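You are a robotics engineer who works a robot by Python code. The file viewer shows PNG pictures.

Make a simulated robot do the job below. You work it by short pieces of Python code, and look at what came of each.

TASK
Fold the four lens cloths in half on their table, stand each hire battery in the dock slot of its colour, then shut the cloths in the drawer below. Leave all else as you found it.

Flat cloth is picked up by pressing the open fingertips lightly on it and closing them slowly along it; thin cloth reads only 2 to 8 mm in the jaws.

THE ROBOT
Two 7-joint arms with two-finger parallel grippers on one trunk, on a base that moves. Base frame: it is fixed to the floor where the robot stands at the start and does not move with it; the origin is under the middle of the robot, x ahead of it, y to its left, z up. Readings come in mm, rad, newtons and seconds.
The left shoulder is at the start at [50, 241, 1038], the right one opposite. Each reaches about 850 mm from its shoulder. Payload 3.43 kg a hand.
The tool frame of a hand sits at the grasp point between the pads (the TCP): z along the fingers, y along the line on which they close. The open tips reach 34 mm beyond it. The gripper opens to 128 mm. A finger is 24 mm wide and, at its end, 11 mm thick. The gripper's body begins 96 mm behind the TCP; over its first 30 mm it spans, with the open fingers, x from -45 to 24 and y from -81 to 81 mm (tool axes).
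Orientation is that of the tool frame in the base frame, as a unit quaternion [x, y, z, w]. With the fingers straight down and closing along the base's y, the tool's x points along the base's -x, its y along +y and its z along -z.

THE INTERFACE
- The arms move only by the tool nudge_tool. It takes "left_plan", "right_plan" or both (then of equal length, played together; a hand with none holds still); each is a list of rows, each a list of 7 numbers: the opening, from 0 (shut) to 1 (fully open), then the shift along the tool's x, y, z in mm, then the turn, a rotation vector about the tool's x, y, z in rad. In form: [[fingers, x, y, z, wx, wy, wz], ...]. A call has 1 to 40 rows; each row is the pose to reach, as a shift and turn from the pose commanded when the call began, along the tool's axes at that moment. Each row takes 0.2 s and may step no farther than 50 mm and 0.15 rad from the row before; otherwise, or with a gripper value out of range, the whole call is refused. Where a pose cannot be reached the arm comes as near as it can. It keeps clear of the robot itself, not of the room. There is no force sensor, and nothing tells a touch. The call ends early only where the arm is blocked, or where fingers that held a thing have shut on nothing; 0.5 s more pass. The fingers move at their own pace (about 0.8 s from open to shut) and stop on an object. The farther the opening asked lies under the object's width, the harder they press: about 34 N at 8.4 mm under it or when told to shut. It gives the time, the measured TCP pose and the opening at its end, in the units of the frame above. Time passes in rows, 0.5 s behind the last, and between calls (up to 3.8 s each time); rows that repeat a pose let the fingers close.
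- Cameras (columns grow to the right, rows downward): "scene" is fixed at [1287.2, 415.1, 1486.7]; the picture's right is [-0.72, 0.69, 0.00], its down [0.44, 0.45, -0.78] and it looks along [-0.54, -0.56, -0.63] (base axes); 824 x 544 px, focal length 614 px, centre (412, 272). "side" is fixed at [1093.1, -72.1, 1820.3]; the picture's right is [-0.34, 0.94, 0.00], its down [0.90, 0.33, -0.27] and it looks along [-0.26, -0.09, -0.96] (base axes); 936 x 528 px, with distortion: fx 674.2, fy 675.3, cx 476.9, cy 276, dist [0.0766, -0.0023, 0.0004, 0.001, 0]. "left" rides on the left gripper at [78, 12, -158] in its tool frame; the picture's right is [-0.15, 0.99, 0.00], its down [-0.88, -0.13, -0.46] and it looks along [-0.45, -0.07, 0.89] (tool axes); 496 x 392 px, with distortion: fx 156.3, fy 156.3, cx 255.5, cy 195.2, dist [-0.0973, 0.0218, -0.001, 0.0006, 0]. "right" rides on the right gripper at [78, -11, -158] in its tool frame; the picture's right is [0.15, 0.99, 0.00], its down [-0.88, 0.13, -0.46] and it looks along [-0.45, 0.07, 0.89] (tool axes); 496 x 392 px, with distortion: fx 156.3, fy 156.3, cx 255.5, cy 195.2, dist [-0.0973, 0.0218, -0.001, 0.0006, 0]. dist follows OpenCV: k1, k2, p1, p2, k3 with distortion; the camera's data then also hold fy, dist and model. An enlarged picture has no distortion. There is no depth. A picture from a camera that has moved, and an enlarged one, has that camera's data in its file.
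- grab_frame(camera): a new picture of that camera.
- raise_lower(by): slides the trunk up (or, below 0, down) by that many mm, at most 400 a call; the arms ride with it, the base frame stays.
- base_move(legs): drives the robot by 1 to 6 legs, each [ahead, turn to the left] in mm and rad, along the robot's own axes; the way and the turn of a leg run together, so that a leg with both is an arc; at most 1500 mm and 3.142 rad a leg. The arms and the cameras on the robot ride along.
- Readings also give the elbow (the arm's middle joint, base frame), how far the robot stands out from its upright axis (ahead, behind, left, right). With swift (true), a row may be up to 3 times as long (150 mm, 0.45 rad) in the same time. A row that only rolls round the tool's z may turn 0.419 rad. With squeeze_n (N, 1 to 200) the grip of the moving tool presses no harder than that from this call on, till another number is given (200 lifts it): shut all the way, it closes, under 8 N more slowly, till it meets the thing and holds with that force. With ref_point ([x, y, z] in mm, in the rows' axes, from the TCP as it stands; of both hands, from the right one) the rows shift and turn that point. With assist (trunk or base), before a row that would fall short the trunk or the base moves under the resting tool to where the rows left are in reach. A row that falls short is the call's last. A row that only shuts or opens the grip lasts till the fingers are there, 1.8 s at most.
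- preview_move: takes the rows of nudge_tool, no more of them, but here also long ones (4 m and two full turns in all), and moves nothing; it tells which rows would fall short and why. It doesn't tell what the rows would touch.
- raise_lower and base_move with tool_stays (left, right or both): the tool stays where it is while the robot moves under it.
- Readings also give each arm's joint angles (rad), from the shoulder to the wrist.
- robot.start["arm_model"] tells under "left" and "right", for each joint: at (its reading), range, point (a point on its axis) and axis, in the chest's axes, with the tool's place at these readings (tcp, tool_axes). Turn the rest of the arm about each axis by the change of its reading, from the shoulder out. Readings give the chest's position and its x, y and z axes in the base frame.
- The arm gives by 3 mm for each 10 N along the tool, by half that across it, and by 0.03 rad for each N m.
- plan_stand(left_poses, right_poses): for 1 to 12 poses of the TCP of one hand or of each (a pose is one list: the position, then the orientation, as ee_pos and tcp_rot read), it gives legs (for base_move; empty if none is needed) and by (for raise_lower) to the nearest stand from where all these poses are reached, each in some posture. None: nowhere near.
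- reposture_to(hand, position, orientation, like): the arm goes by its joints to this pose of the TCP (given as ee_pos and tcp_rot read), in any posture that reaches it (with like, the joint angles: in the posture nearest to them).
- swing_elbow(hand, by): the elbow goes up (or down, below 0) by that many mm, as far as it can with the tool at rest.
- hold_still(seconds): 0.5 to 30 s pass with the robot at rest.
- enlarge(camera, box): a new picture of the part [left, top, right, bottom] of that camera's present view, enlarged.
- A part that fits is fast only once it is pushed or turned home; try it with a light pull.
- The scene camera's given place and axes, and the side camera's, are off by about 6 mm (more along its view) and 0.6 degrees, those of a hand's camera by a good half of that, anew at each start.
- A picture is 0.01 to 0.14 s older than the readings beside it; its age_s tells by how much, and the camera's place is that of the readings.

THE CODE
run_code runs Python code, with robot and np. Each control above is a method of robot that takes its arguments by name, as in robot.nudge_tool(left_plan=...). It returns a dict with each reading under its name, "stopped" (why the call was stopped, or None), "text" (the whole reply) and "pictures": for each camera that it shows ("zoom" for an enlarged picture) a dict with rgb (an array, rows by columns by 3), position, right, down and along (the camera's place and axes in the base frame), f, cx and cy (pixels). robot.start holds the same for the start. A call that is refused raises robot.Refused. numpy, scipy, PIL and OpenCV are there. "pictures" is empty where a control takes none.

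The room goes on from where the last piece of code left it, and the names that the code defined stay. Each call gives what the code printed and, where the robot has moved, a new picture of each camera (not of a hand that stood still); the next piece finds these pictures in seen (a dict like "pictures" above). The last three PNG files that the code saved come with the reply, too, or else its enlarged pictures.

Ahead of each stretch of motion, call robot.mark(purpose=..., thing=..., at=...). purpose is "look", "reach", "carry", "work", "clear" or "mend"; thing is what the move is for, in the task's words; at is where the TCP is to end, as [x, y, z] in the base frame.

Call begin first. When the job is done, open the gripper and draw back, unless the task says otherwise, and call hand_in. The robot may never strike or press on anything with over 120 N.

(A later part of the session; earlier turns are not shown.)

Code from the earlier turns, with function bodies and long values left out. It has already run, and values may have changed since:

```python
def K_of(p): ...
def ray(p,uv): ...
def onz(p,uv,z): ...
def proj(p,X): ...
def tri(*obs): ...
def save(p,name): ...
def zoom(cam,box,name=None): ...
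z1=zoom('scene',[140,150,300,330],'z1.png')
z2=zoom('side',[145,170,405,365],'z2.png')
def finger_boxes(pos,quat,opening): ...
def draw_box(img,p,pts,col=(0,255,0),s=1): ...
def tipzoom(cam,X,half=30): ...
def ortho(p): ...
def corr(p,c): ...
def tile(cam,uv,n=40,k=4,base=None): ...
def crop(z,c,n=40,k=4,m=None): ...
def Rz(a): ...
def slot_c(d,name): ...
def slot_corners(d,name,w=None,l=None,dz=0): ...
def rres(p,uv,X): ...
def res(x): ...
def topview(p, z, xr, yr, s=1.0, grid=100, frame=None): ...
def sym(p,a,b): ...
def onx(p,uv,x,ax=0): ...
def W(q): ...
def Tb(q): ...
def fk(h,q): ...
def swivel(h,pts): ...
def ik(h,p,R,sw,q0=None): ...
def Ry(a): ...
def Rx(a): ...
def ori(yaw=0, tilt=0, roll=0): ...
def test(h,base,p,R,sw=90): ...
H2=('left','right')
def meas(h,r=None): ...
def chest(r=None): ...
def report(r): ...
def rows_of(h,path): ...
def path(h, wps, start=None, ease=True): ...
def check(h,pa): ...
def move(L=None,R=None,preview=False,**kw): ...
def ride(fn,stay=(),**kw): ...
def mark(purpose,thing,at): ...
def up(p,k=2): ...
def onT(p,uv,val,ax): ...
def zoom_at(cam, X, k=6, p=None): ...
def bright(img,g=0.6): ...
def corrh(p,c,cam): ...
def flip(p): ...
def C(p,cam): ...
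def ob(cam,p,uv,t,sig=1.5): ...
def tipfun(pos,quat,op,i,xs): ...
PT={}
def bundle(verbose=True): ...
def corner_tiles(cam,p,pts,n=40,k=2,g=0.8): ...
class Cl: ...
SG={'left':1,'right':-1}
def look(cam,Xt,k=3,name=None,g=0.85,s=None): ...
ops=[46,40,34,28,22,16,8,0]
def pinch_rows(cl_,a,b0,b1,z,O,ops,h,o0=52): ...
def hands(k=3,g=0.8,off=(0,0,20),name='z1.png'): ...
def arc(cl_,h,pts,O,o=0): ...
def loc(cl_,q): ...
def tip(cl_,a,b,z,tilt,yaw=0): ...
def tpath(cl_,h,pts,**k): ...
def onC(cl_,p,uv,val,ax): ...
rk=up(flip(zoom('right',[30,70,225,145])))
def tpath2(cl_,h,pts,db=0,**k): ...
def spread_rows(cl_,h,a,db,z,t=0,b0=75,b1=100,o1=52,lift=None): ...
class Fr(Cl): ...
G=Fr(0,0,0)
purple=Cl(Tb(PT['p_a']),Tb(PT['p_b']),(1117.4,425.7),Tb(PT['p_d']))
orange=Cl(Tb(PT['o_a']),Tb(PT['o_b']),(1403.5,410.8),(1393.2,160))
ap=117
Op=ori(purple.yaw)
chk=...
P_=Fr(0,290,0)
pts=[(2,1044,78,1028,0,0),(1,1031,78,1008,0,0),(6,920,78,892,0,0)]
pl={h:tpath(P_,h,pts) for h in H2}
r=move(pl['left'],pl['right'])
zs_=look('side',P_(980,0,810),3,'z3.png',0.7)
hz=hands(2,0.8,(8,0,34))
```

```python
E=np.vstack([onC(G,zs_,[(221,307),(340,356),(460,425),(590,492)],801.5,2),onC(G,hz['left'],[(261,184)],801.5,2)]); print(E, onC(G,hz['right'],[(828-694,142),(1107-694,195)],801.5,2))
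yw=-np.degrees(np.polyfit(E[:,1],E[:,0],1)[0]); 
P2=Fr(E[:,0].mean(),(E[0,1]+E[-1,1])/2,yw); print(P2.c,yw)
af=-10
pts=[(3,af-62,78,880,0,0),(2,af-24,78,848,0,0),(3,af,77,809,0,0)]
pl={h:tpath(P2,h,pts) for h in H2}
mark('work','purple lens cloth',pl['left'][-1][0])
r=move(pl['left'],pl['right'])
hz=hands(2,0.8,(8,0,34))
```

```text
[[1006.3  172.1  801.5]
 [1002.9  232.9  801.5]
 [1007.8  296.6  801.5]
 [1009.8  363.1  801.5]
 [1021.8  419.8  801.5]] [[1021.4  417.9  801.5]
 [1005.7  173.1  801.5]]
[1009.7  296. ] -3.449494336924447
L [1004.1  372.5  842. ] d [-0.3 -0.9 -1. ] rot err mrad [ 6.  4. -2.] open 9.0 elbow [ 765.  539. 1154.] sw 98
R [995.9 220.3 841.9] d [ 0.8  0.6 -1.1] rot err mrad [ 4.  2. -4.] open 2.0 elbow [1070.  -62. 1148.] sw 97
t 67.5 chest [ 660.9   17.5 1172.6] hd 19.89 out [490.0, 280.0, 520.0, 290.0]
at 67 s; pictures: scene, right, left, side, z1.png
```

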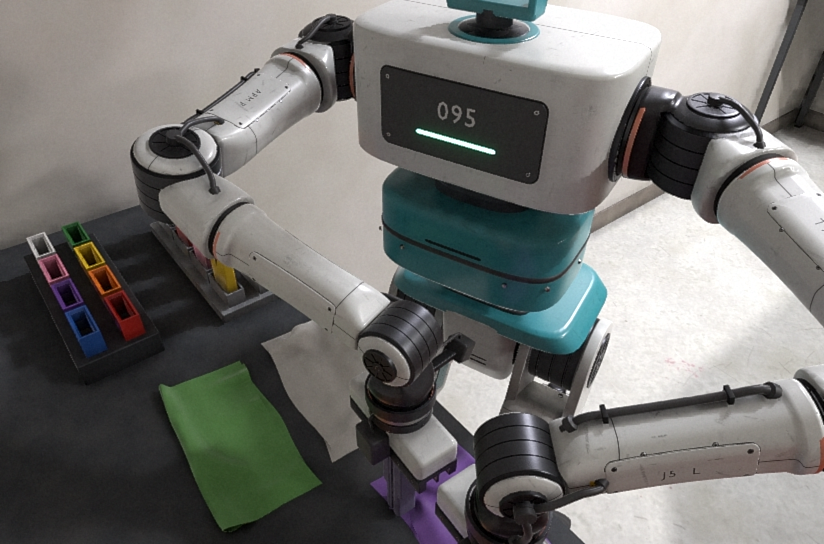

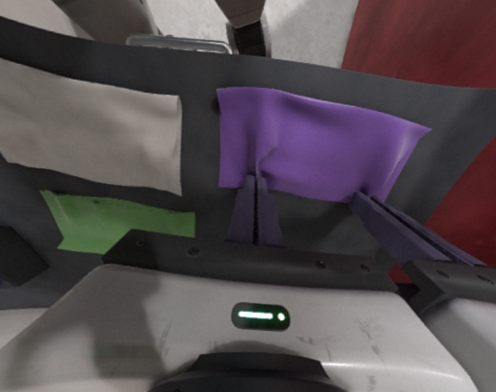

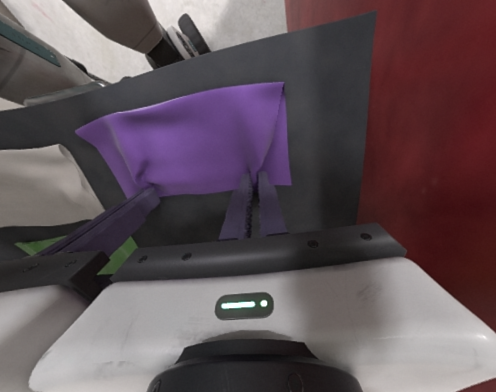

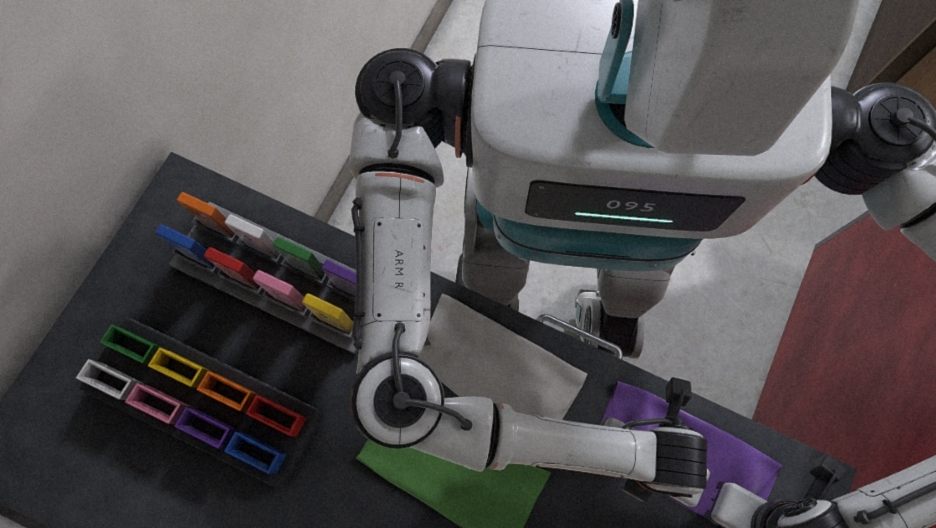

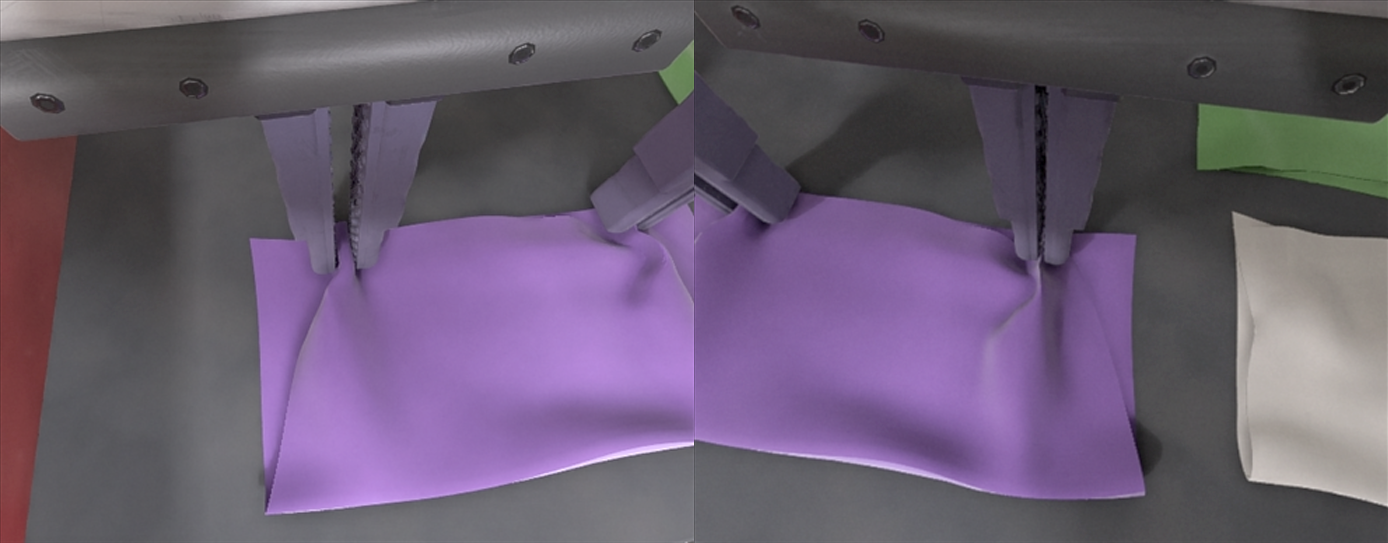

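```python
print(loc(orange,np.array([Tb(PT['o_a']),Tb(PT['o_b']),(1147,235,802),(1153,355,802)])))
mark('clear','purple lens cloth',tip(P2,-9,100,840,0)[0])
pl={}
for h in H2:
    rows=spread_rows(P2,h,-9,0,802.4)
    pl[h]=rows+path(h,[(2,rows[-1][0]+[3,0,35],None,52)],start=rows[-1])
r=move(pl['left'],pl['right'])
ao=-115; Oo=ori(orange.yaw)
mark('reach','orange lens cloth',orange(ao,91,833.6))
pl={h:path(h,[(5,orange(ao,SG[h]*90.5,862),Oo,52),(3,orange(ao,SG[h]*90.5,833.6),None,52)]) for h in H2}
r=move(pl['left'],pl['right'])
hz=hands(2.5,0.8,(8,0,34)); zs_=look('side',P_(950,0,810),3,'z3.png',0.7)
```

```text
[[-126.7 -123.6  802.2]
 [-128.1  123.9  803.6]
 [-121.9  -59.9  802. ]
 [-120.4   60.2  802. ]]
L [1009.3  395.8  870.3] d [-0.5 -0.5 -1.1] rot err mrad [ 8. -1.  0.] open 51.6 elbow [ 755.  544. 1167.] sw 97
R [998.6 197.4 870.6] d [ 0.9  0.7 -0.8] rot err mrad [ 0.  0. -4.] open 51.9 elbow [1082.  -86. 1167.] sw 98
t 70.2 chest [ 660.8   17.6 1173.5] hd 19.89 out [500.0, 280.0, 530.0, 300.0]
L [1159.1  384.2  835.2] d [-0.4 -0.9  1.6] rot err mrad [4. 2. 5.] open 51.6 elbow [ 873.  446. 1136.] sw 97
R [1153.6  204.9  835.1] d [0.9 0.7 1.5] rot err mrad [-4.  2. -1.] open 51.9 elbow [1077.  -78. 1138.] sw 97
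t 72.0 chest [ 660.    17.1 1173.4] hd 19.89 out [640.0, 280.0, 400.0, 300.0]
at 72 s; pictures: scene, right, left, side, z1.png, z3.png
```

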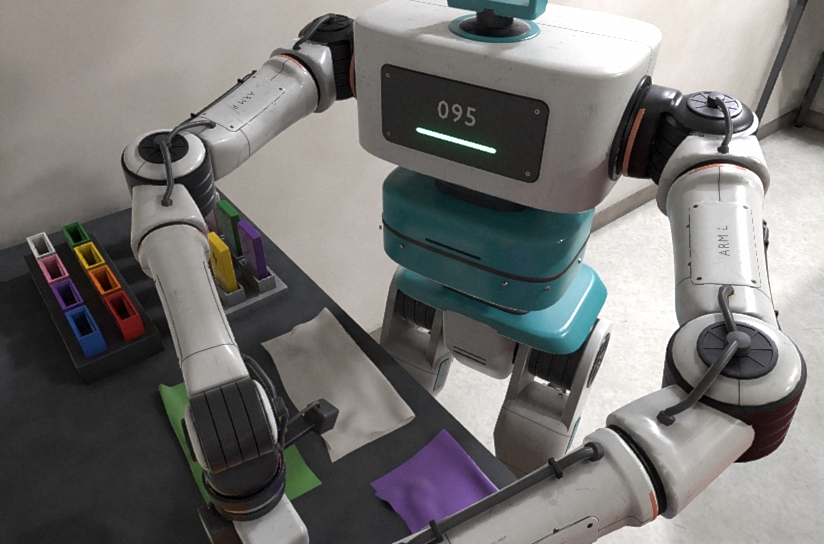

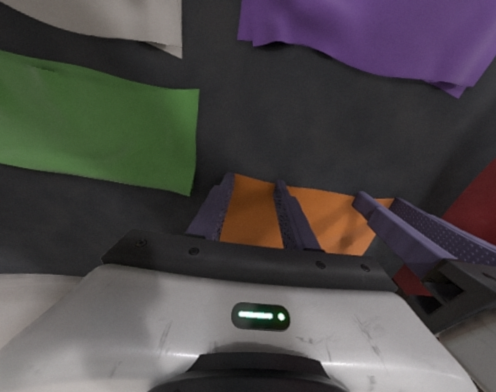

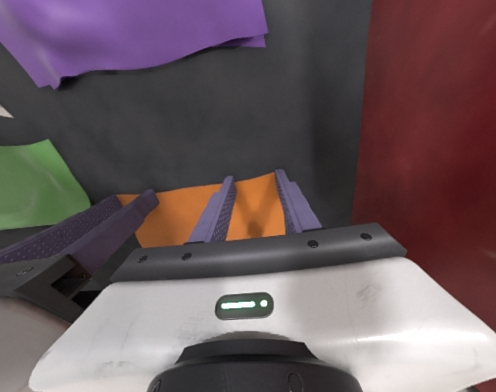

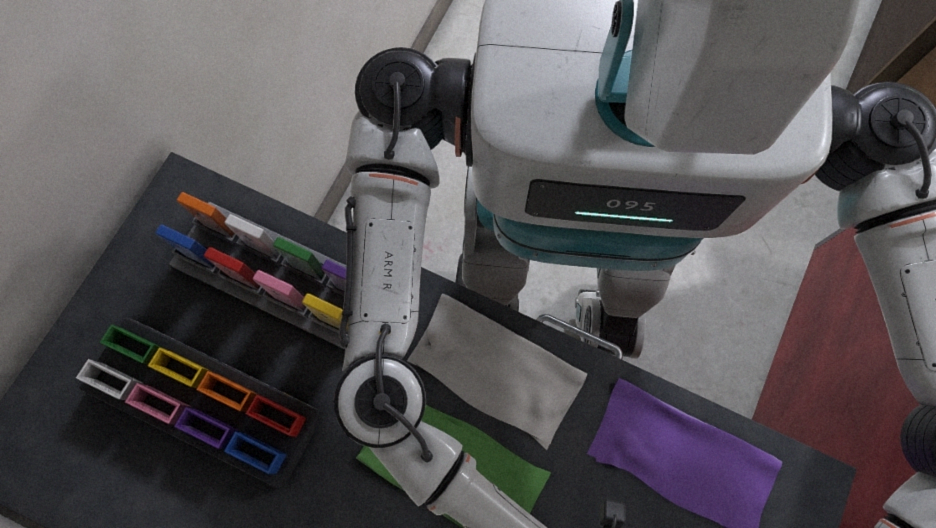

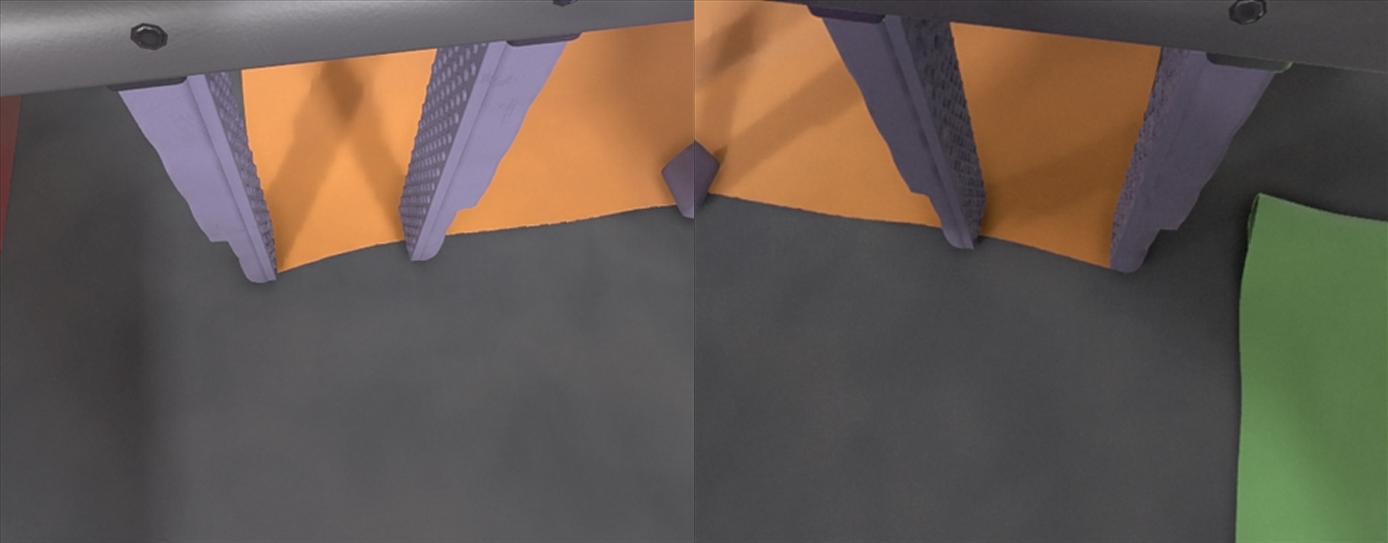

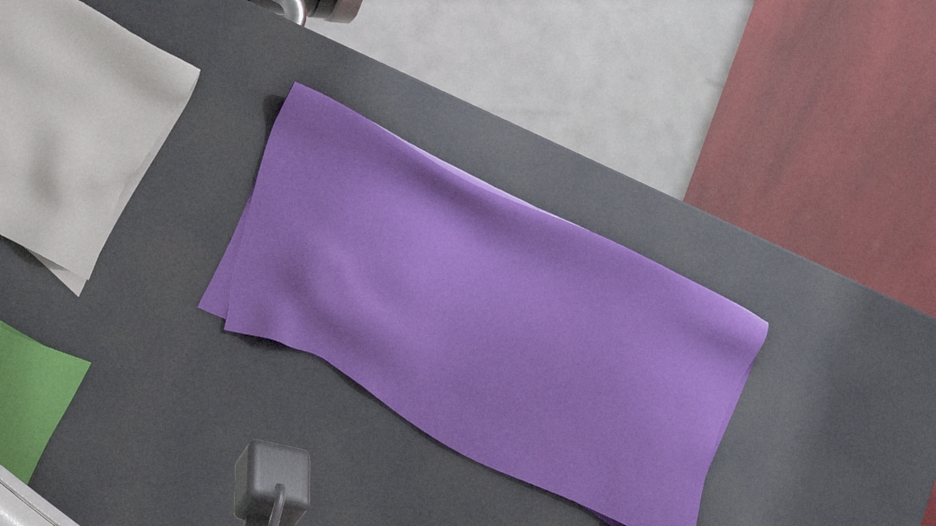

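```python
print('purple',onT(zs_,[(295,82),(768,324),(197,307),(224,330),(450,445)],803,2))
mark('work','orange lens cloth',orange(ao,78,834))
pl={h:pinch_rows(orange,ao,90.5,78,833.6,Oo,ops,h) for h in H2}
for h in H2: pl[h].append(pl[h][-1])
r=move(pl['left'],pl['right'])
O_=Fr(0,286,0)
if min(r['left_opening'],r['right_opening'])>1.2:
    pts=[(3,1143,78,865,0,0),(4,1083,78,985,0,0),(4,1003,78,1050,0,0)]
    pl={h:path(h,[(n,*tip(O_,a,SG[h]*b+db,zq,t),o) for (n,a,b,zq,t,o),db in zip(pts,(8,4,0))]) for h in H2}
    mark('work','orange lens cloth',pl['left'][-1][0])
    r=move(pl['left'],pl['right'])
    hz=hands(2,0.8,(8,0,34))
```

```text
purple [[ 885.2  173.6  803. ]
 [ 895.8  424.2  803. ]
 [1006.4  171.5  803. ]
 [1010.8  187.5  803. ]
 [1013.6  305.1  803. ]]
L [1159.5  373.6  835.2] d [0.5 1.  1.6] rot err mrad [ 4. -0. -3.] open 2.0 elbow [ 874.  443. 1135.] sw 96
R [1154.2  217.2  835.1] d [1.  0.5 1.5] rot err mrad [0. 4. 3.] open 8.7 elbow [1071.  -64. 1135.] sw 97
t 74.9 chest [ 660.3   17.3 1173.2] hd 19.9 out [640.0, 280.0, 400.0, 290.0]
L [1003.3  365.5 1082.8] d [ 0.3  1.5 -1.2] rot err mrad [ 6. -0.  4.] open 2.0 elbow [ 761.  530. 1249.] sw 90
R [1003.9  209.1 1083.7] d [ 0.9  1.1 -0.3] rot err mrad [ 2.  4. -2.] open 8.7 elbow [1061.  -83. 1278.] sw 99
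t 77.6 chest [ 661.    17.6 1172. ] hd 19.89 out [490.0, 280.0, 510.0, 300.0]
at 79 s; pictures: scene, right, left, side, z1.png
```

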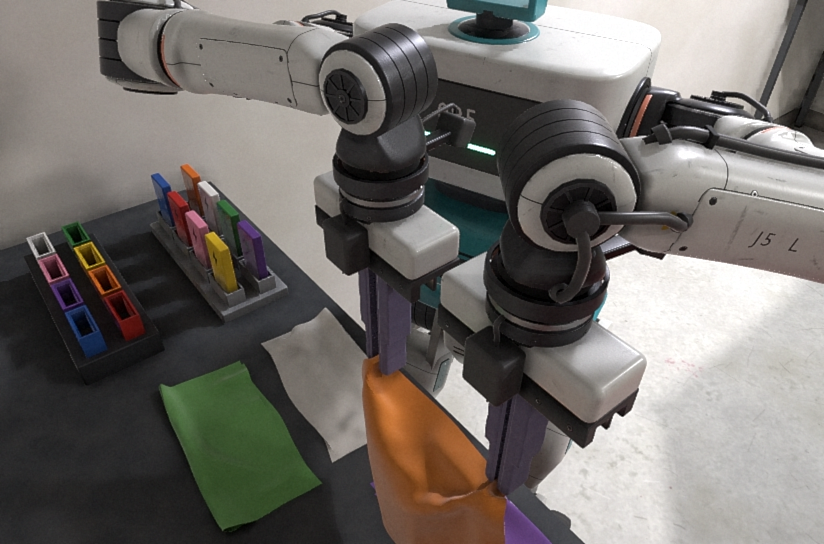

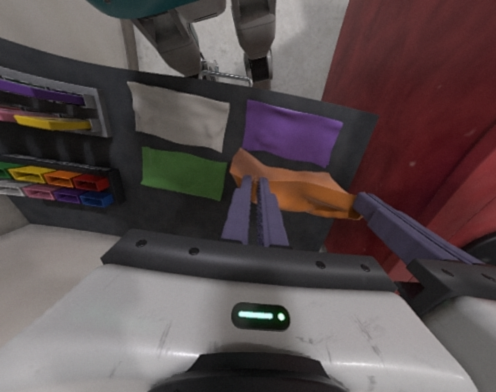

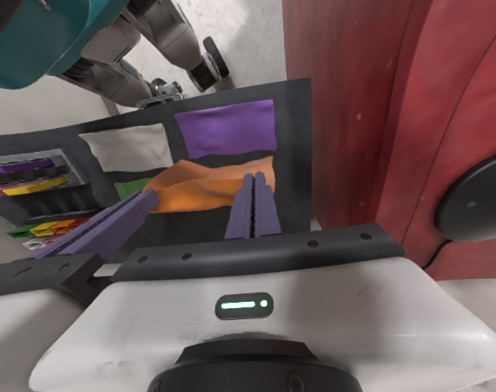

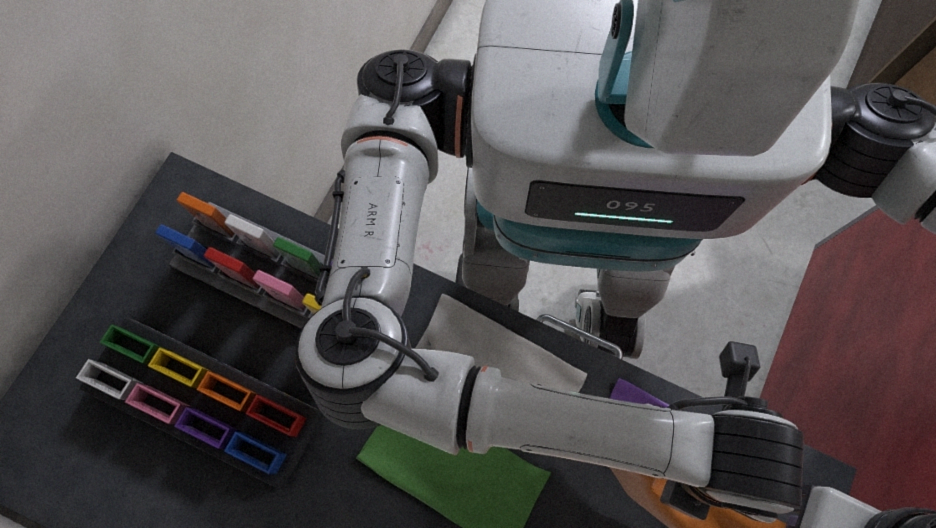

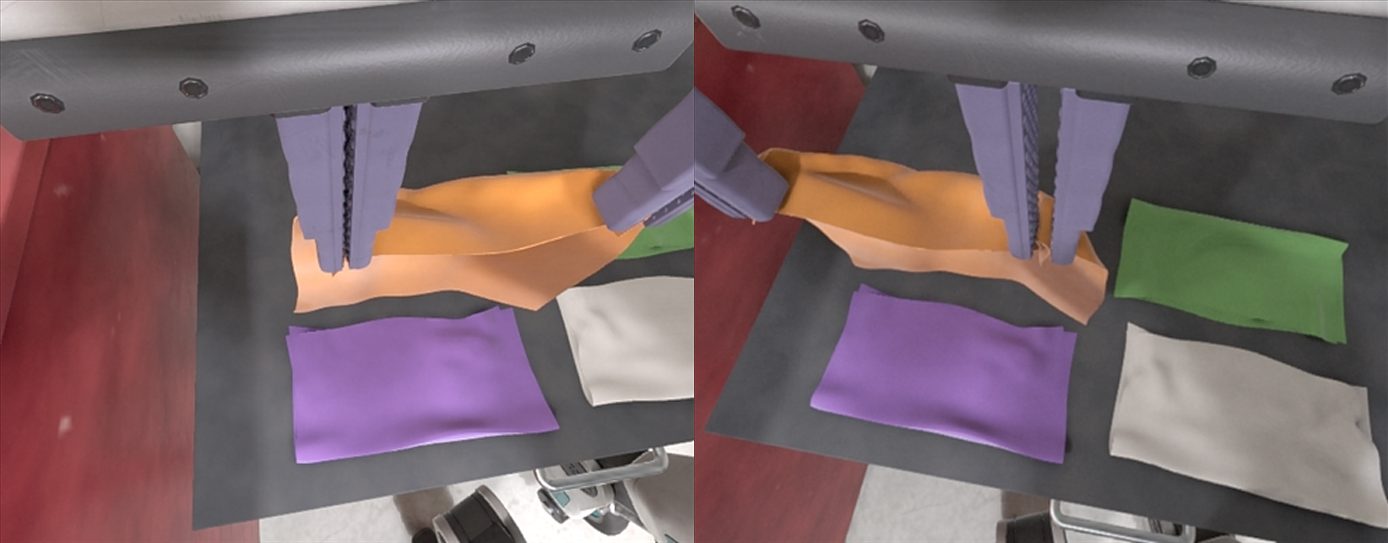

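```python
for a_,b_ in(((298,313),(860-694,268)),((537,310),(1087-694,325))):
    X,e=tri((hz['left'],a_),(hz['right'],b_)); print(Tb(X),e)
pts=[(2,1015,78,1028,0,0),(1,1030,78,1008,0,0),(6,1138,78,892,0,0)]
pl={h:tpath(O_,h,pts) for h in H2}
mark('work','orange lens cloth',pl['left'][-1][0])
r=move(pl['left'],pl['right'])
hz=hands(2,0.8,(20,0,34))
```

```text
[1026.3  405.3  844.2] [2.0, 2.0]
[999.9 166.  842.9] [7.1, 7.1]
L [1137.8  363.6  924.6] d [-0.2 -0.4 -1.4] rot err mrad [ 6. -0.  4.] open 2.0 elbow [ 857.  469. 1183.] sw 96
R [1139.4  208.6  924.4] d [ 1.4  0.6 -1.6] rot err mrad [ 2.  4. -2.] open 8.7 elbow [1081.  -85. 1185.] sw 97
t 81.7 chest [ 660.9   17.6 1171.8] hd 19.9 out [620.0, 280.0, 420.0, 300.0]
at 82 s; pictures: scene, right, left, side, z1.png
```

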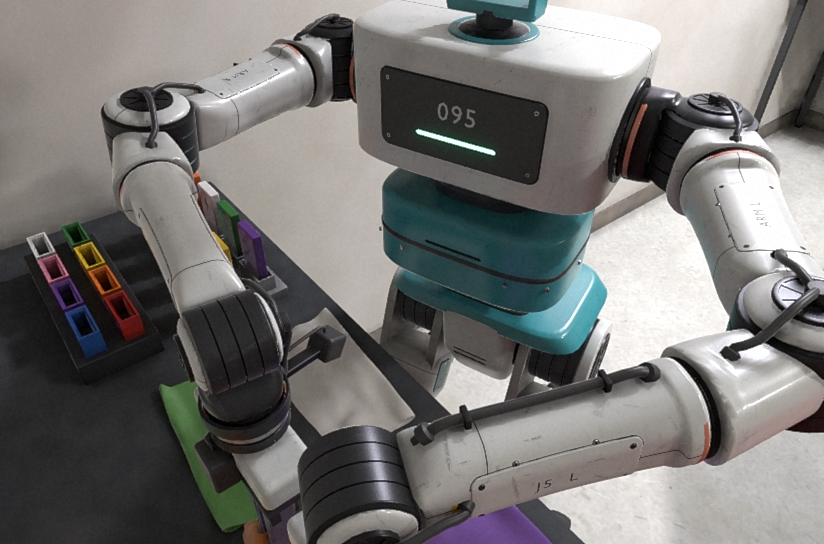

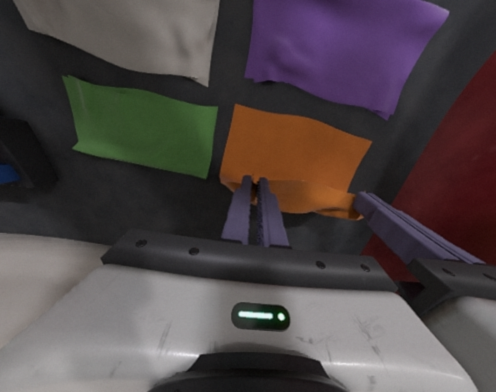

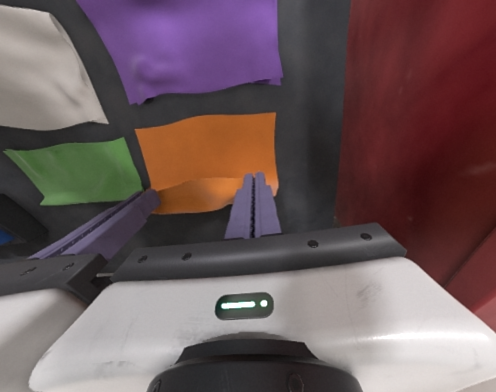

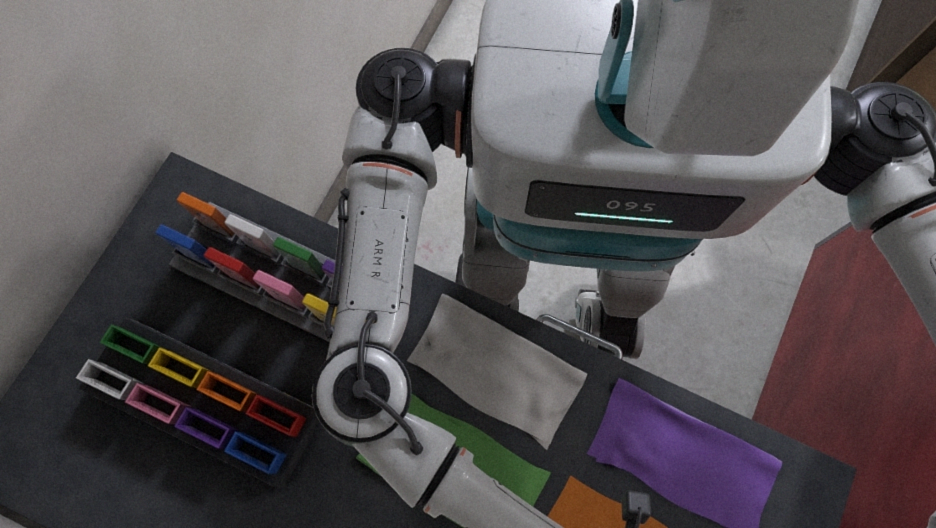

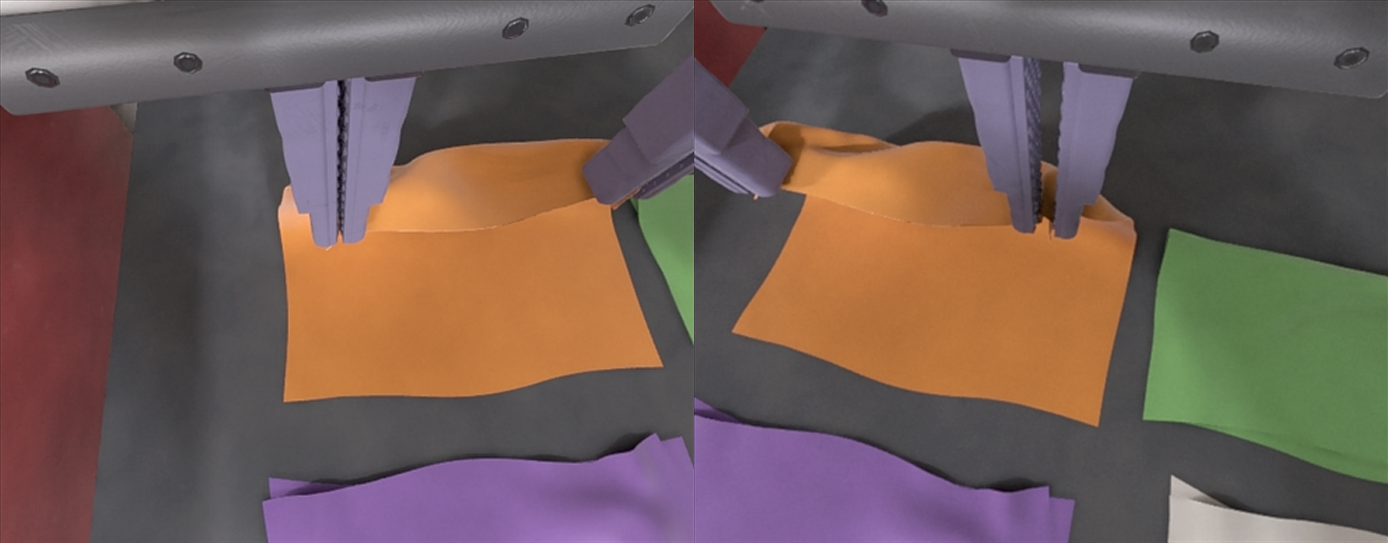

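```python
E=np.vstack([onC(G,hz['right'],[(1098-694,427),(1010-694,402),(920-694,390)],801.5,2),onC(G,hz['left'],[(385,396),(284,402)],801.5,2)]); print(E)
yw=-np.degrees(np.polyfit(E[:,1],E[:,0],1)[0]); 
O2=Fr(E[:,0].mean(),(E[0,1]+E[-1,1])/2,yw); print(O2.c,yw)
af=7
pts=[(3,af+62,78,880,0,0),(2,af+24,78,848,0,0),(3,af,77,809,0,0)]
pl={h:tpath(O2,h,pts) for h in H2}
mark('work','orange lens cloth',pl['left'][-1][0])
r=move(pl['left'],pl['right'])
hz=hands(2,0.8,(8,0,34))
```

```text
[[1043.1  161.7  801.5]
 [1047.9  216.9  801.5]
 [1045.7  273.9  801.5]
 [1053.6  344.6  801.5]
 [1059.6  407.6  801.5]]
[1050.   284.7] -3.6234689155058395
L [1061.7  360.3  841.3] d [-0.2 -0.8 -1.7] rot err mrad [10.  3. -5.] open 2.0 elbow [ 811.  510. 1151.] sw 98
R [1052.6  208.6  842.6] d [ 0.4  1.2 -0.4] rot err mrad [ 0.  2. -3.] open 8.7 elbow [1080.  -83. 1147.] sw 97
t 83.9 chest [ 660.9   17.6 1171.7] hd 19.89 out [540.0, 280.0, 480.0, 300.0]
at 84 s; pictures: scene, right, left, side, z1.png
```

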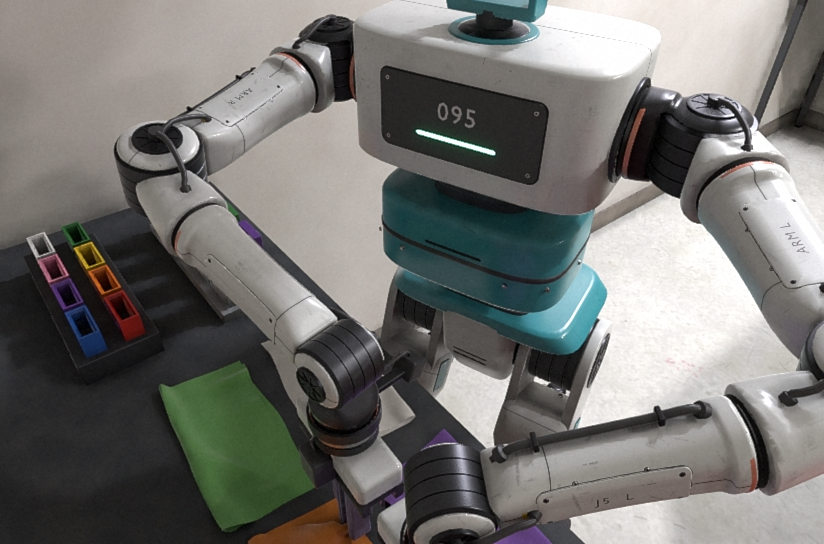

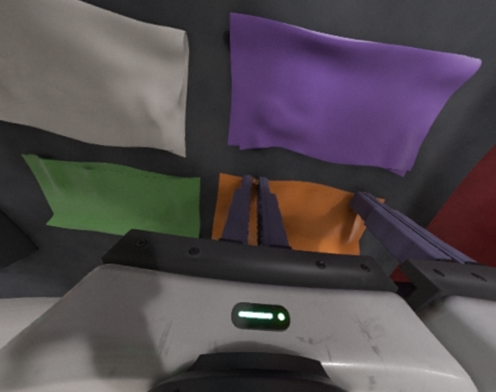

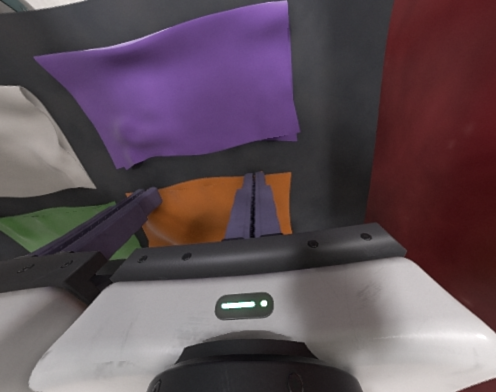

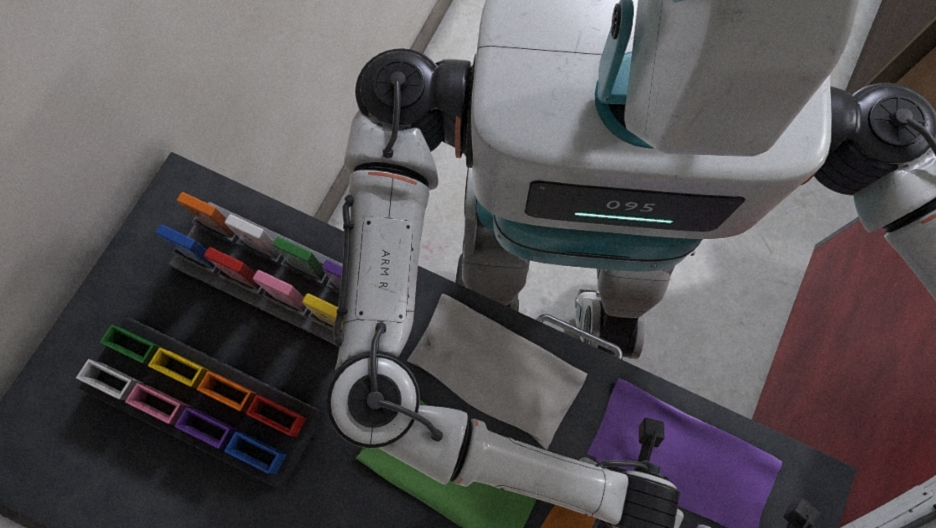

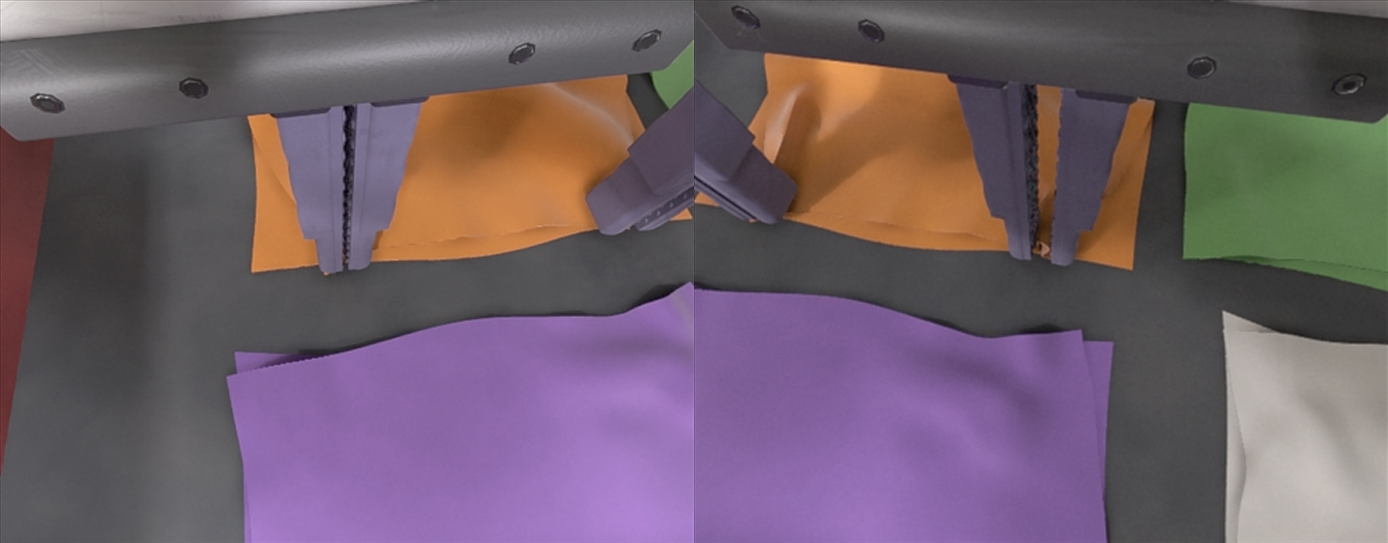

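```python
mark('clear','orange lens cloth',tip(O2,7,100,975,0)[0])
pl={}
for h in H2:
    rows=spread_rows(O2,h,7,0,802.6)
    pl[h]=rows+path(h,[(6,rows[-1][0]+[0,0,172],None,52)],start=rows[-1])
r=move(pl['left'],pl['right'])
hz=hands(1.8,0.8,(-20,0,180))
```

```text
L [1063.4  384.4 1007.3] d [ 0.1  0.3 -1.3] rot err mrad [4. 4. 3.] open 52.2 elbow [ 794.  517. 1222.] sw 94
R [1052.2  185.8 1008.1] d [ 1.6  1.3 -0.5] rot err mrad [-4.  2. -3.] open 51.6 elbow [1083. -114. 1239.] sw 99
t 87.4 chest [ 661.    17.6 1171.9] hd 19.89 out [550.0, 280.0, 490.0, 320.0]
at 87 s; pictures: scene, right, left, side, z1.png
```

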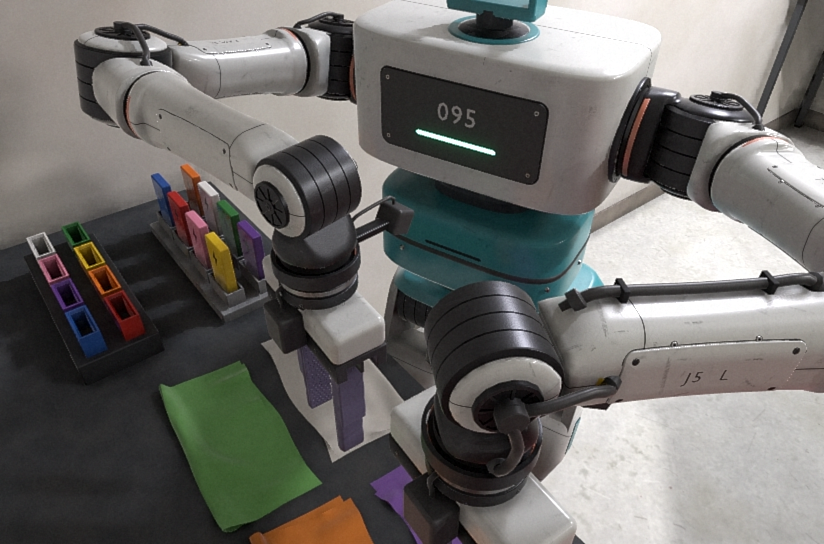

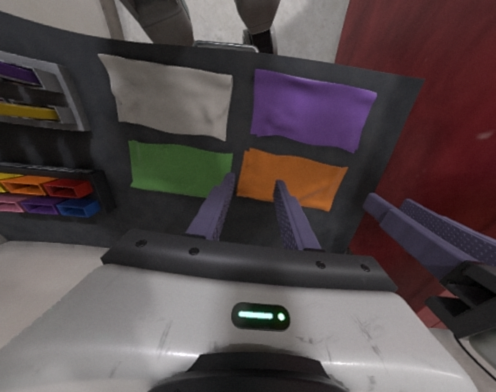

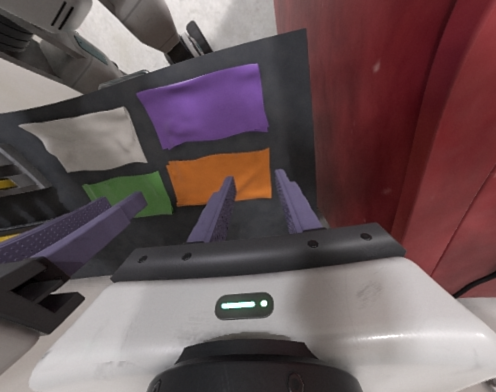

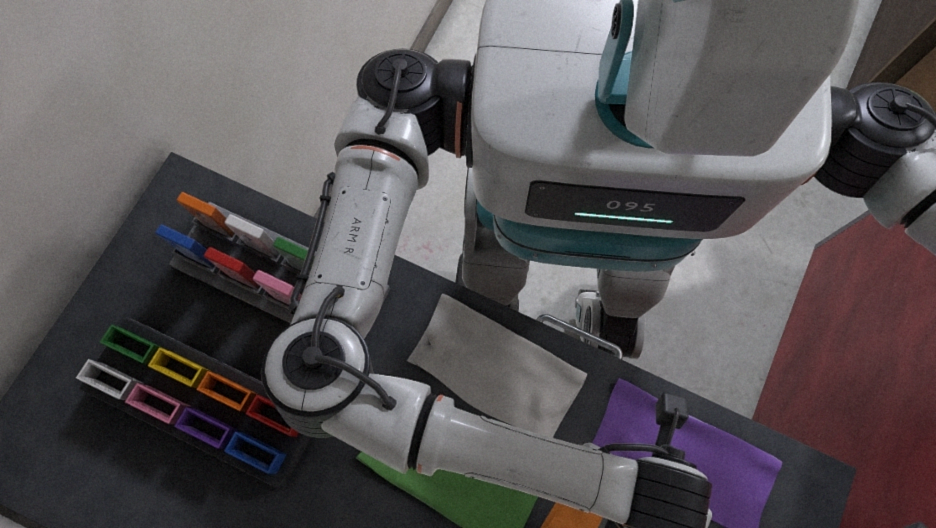

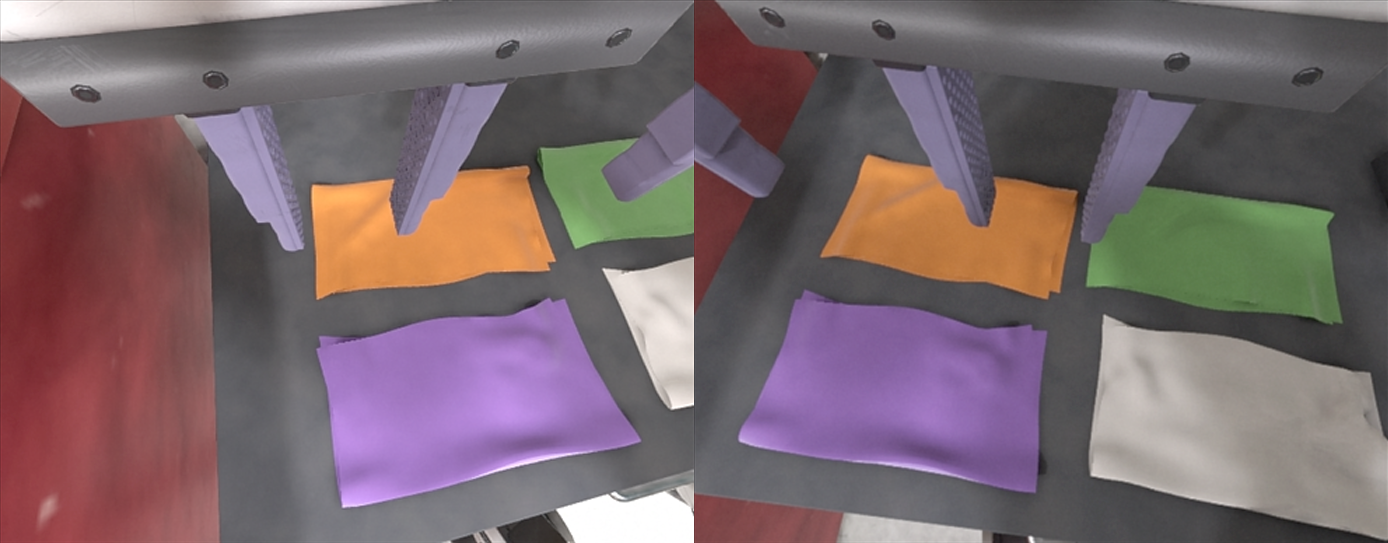

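```python
FOLD=dict(hz); S5=dict(seen)
B_side={'orange':[(218,61),(310,105),(297,128),(205,83)],'white':[(343,120),(436,163),(423,187),(330,142)],'green':[(470,180),(565,222),(553,246),(458,203)],'purple':[(601,240),(696,284),(684,308),(588,263)],
'blue':[(163,148),(255,191),(242,215),(149,171)],'red':[(289,208),(383,251),(370,275),(276,231)],'pink':[(417,269),(512,312),(499,336),(404,293)],'yellow':[(549,332),(646,377),(633,400),(536,356)]}
B_sc={'orange':[(316,42),(354,79),(329,88),(291,49)],'white':[(369,93),(411,135),(385,145),(343,101)],'green':[(428,150),(472,192),(446,203),(401,158)],'purple':[(490,211),(539,258),(512,269),(463,220)],
'blue':[(227,69),(263,107),(238,115),(203,76)],'red':[(278,123),(318,166),(291,175),(252,131)],'pink':[(333,182),(375,227),(348,236),(306,190)],'yellow':[(393,248),(440,298),(412,308),(366,257)]}
print(z1['f'],z2['f'])
z1c,z2c=C(z1,'scene'),C(z2,'side'); BAT={}
for n in B_side:
    Q=np.array([Tb(tri((z1c,a),(z2c,b))[0]) for a,b in zip(B_sc[n],B_side[n])])
    BAT[n]=Q.mean(0); print(n,Q.mean(0),'w',round((Q[2,0]+Q[3,0]-Q[0,0]-Q[1,0])/2,1),'l',round((Q[1,1]+Q[2,1]-Q[0,1]-Q[3,1])/2,1),'yaw',round(-np.degrees((Q[1,0]+Q[2,0]-Q[0,0]-Q[3,0])/2/53),1),Q[:,2])
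def boxpts(c,w,l,z0,z1_,yaw=0):
    o=np.array([[-w/2,-l/2],[-w/2,l/2],[w/2,l/2],[w/2,-l/2]])@Rz(np.radians(yaw))[:2,:2].T+np.array(c[:2])
    return W(np.vstack([np.c_[o,np.full(4,z1_)],np.c_[o,np.full(4,z0)]]))
for pic,cam,nm in((z1,'scene','z1.png'),(rk,'right','z2.png'),(z2,'side','z3.png')):
    pc=C(pic,cam); k=1.5; pc=crop(pc,(pic['rgb'].shape[1]//2,pic['rgb'].shape[0]//2),pic['rgb'].shape[1]//2,k,pic['rgb'].shape[0]//2); im=bright(pc['rgb'],.8)
    for n,c in BAT.items(): draw_box(im,pc,boxpts(c,15,54,812,c[2]+0.5),(0,255,255))
    save(im,nm)
```

```text
1855.3 1824.4
orange [ 937.  -474.1  921.4] w 14.7 l 57.5 yaw -0.8 [920.8 921.9 921.3 921.5]
white [ 937.  -397.5  920.9] w 14.8 l 55.7 yaw 0.0 [921.7 920.4 919.7 921.9]
green [ 937.1 -320.1  922. ] w 14.7 l 56.0 yaw 0.2 [921.  922.8 922.  922.3]
purple [ 937.4 -243.2  922.5] w 14.5 l 55.7 yaw -0.2 [922.  922.9 922.7 922.5]
blue [ 991.  -474.   922.2] w 14.3 l 56.7 yaw -0.2 [921.5 922.3 923.  922. ]
red [ 990.8 -397.6  921.4] w 14.5 l 55.6 yaw 0.3 [921.5 920.8 921.2 922. ]
pink [ 991.1 -320.9  922.4] w 14.5 l 55.3 yaw 0.4 [921.5 922.3 923.  922.8]
yellow [ 991.4 -243.6  922. ] w 14.1 l 55.5 yaw 0.2 [921.3 922.2 922.3 922.1]
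at 87 s; pictures: z1.png, z2.png, z3.png
```

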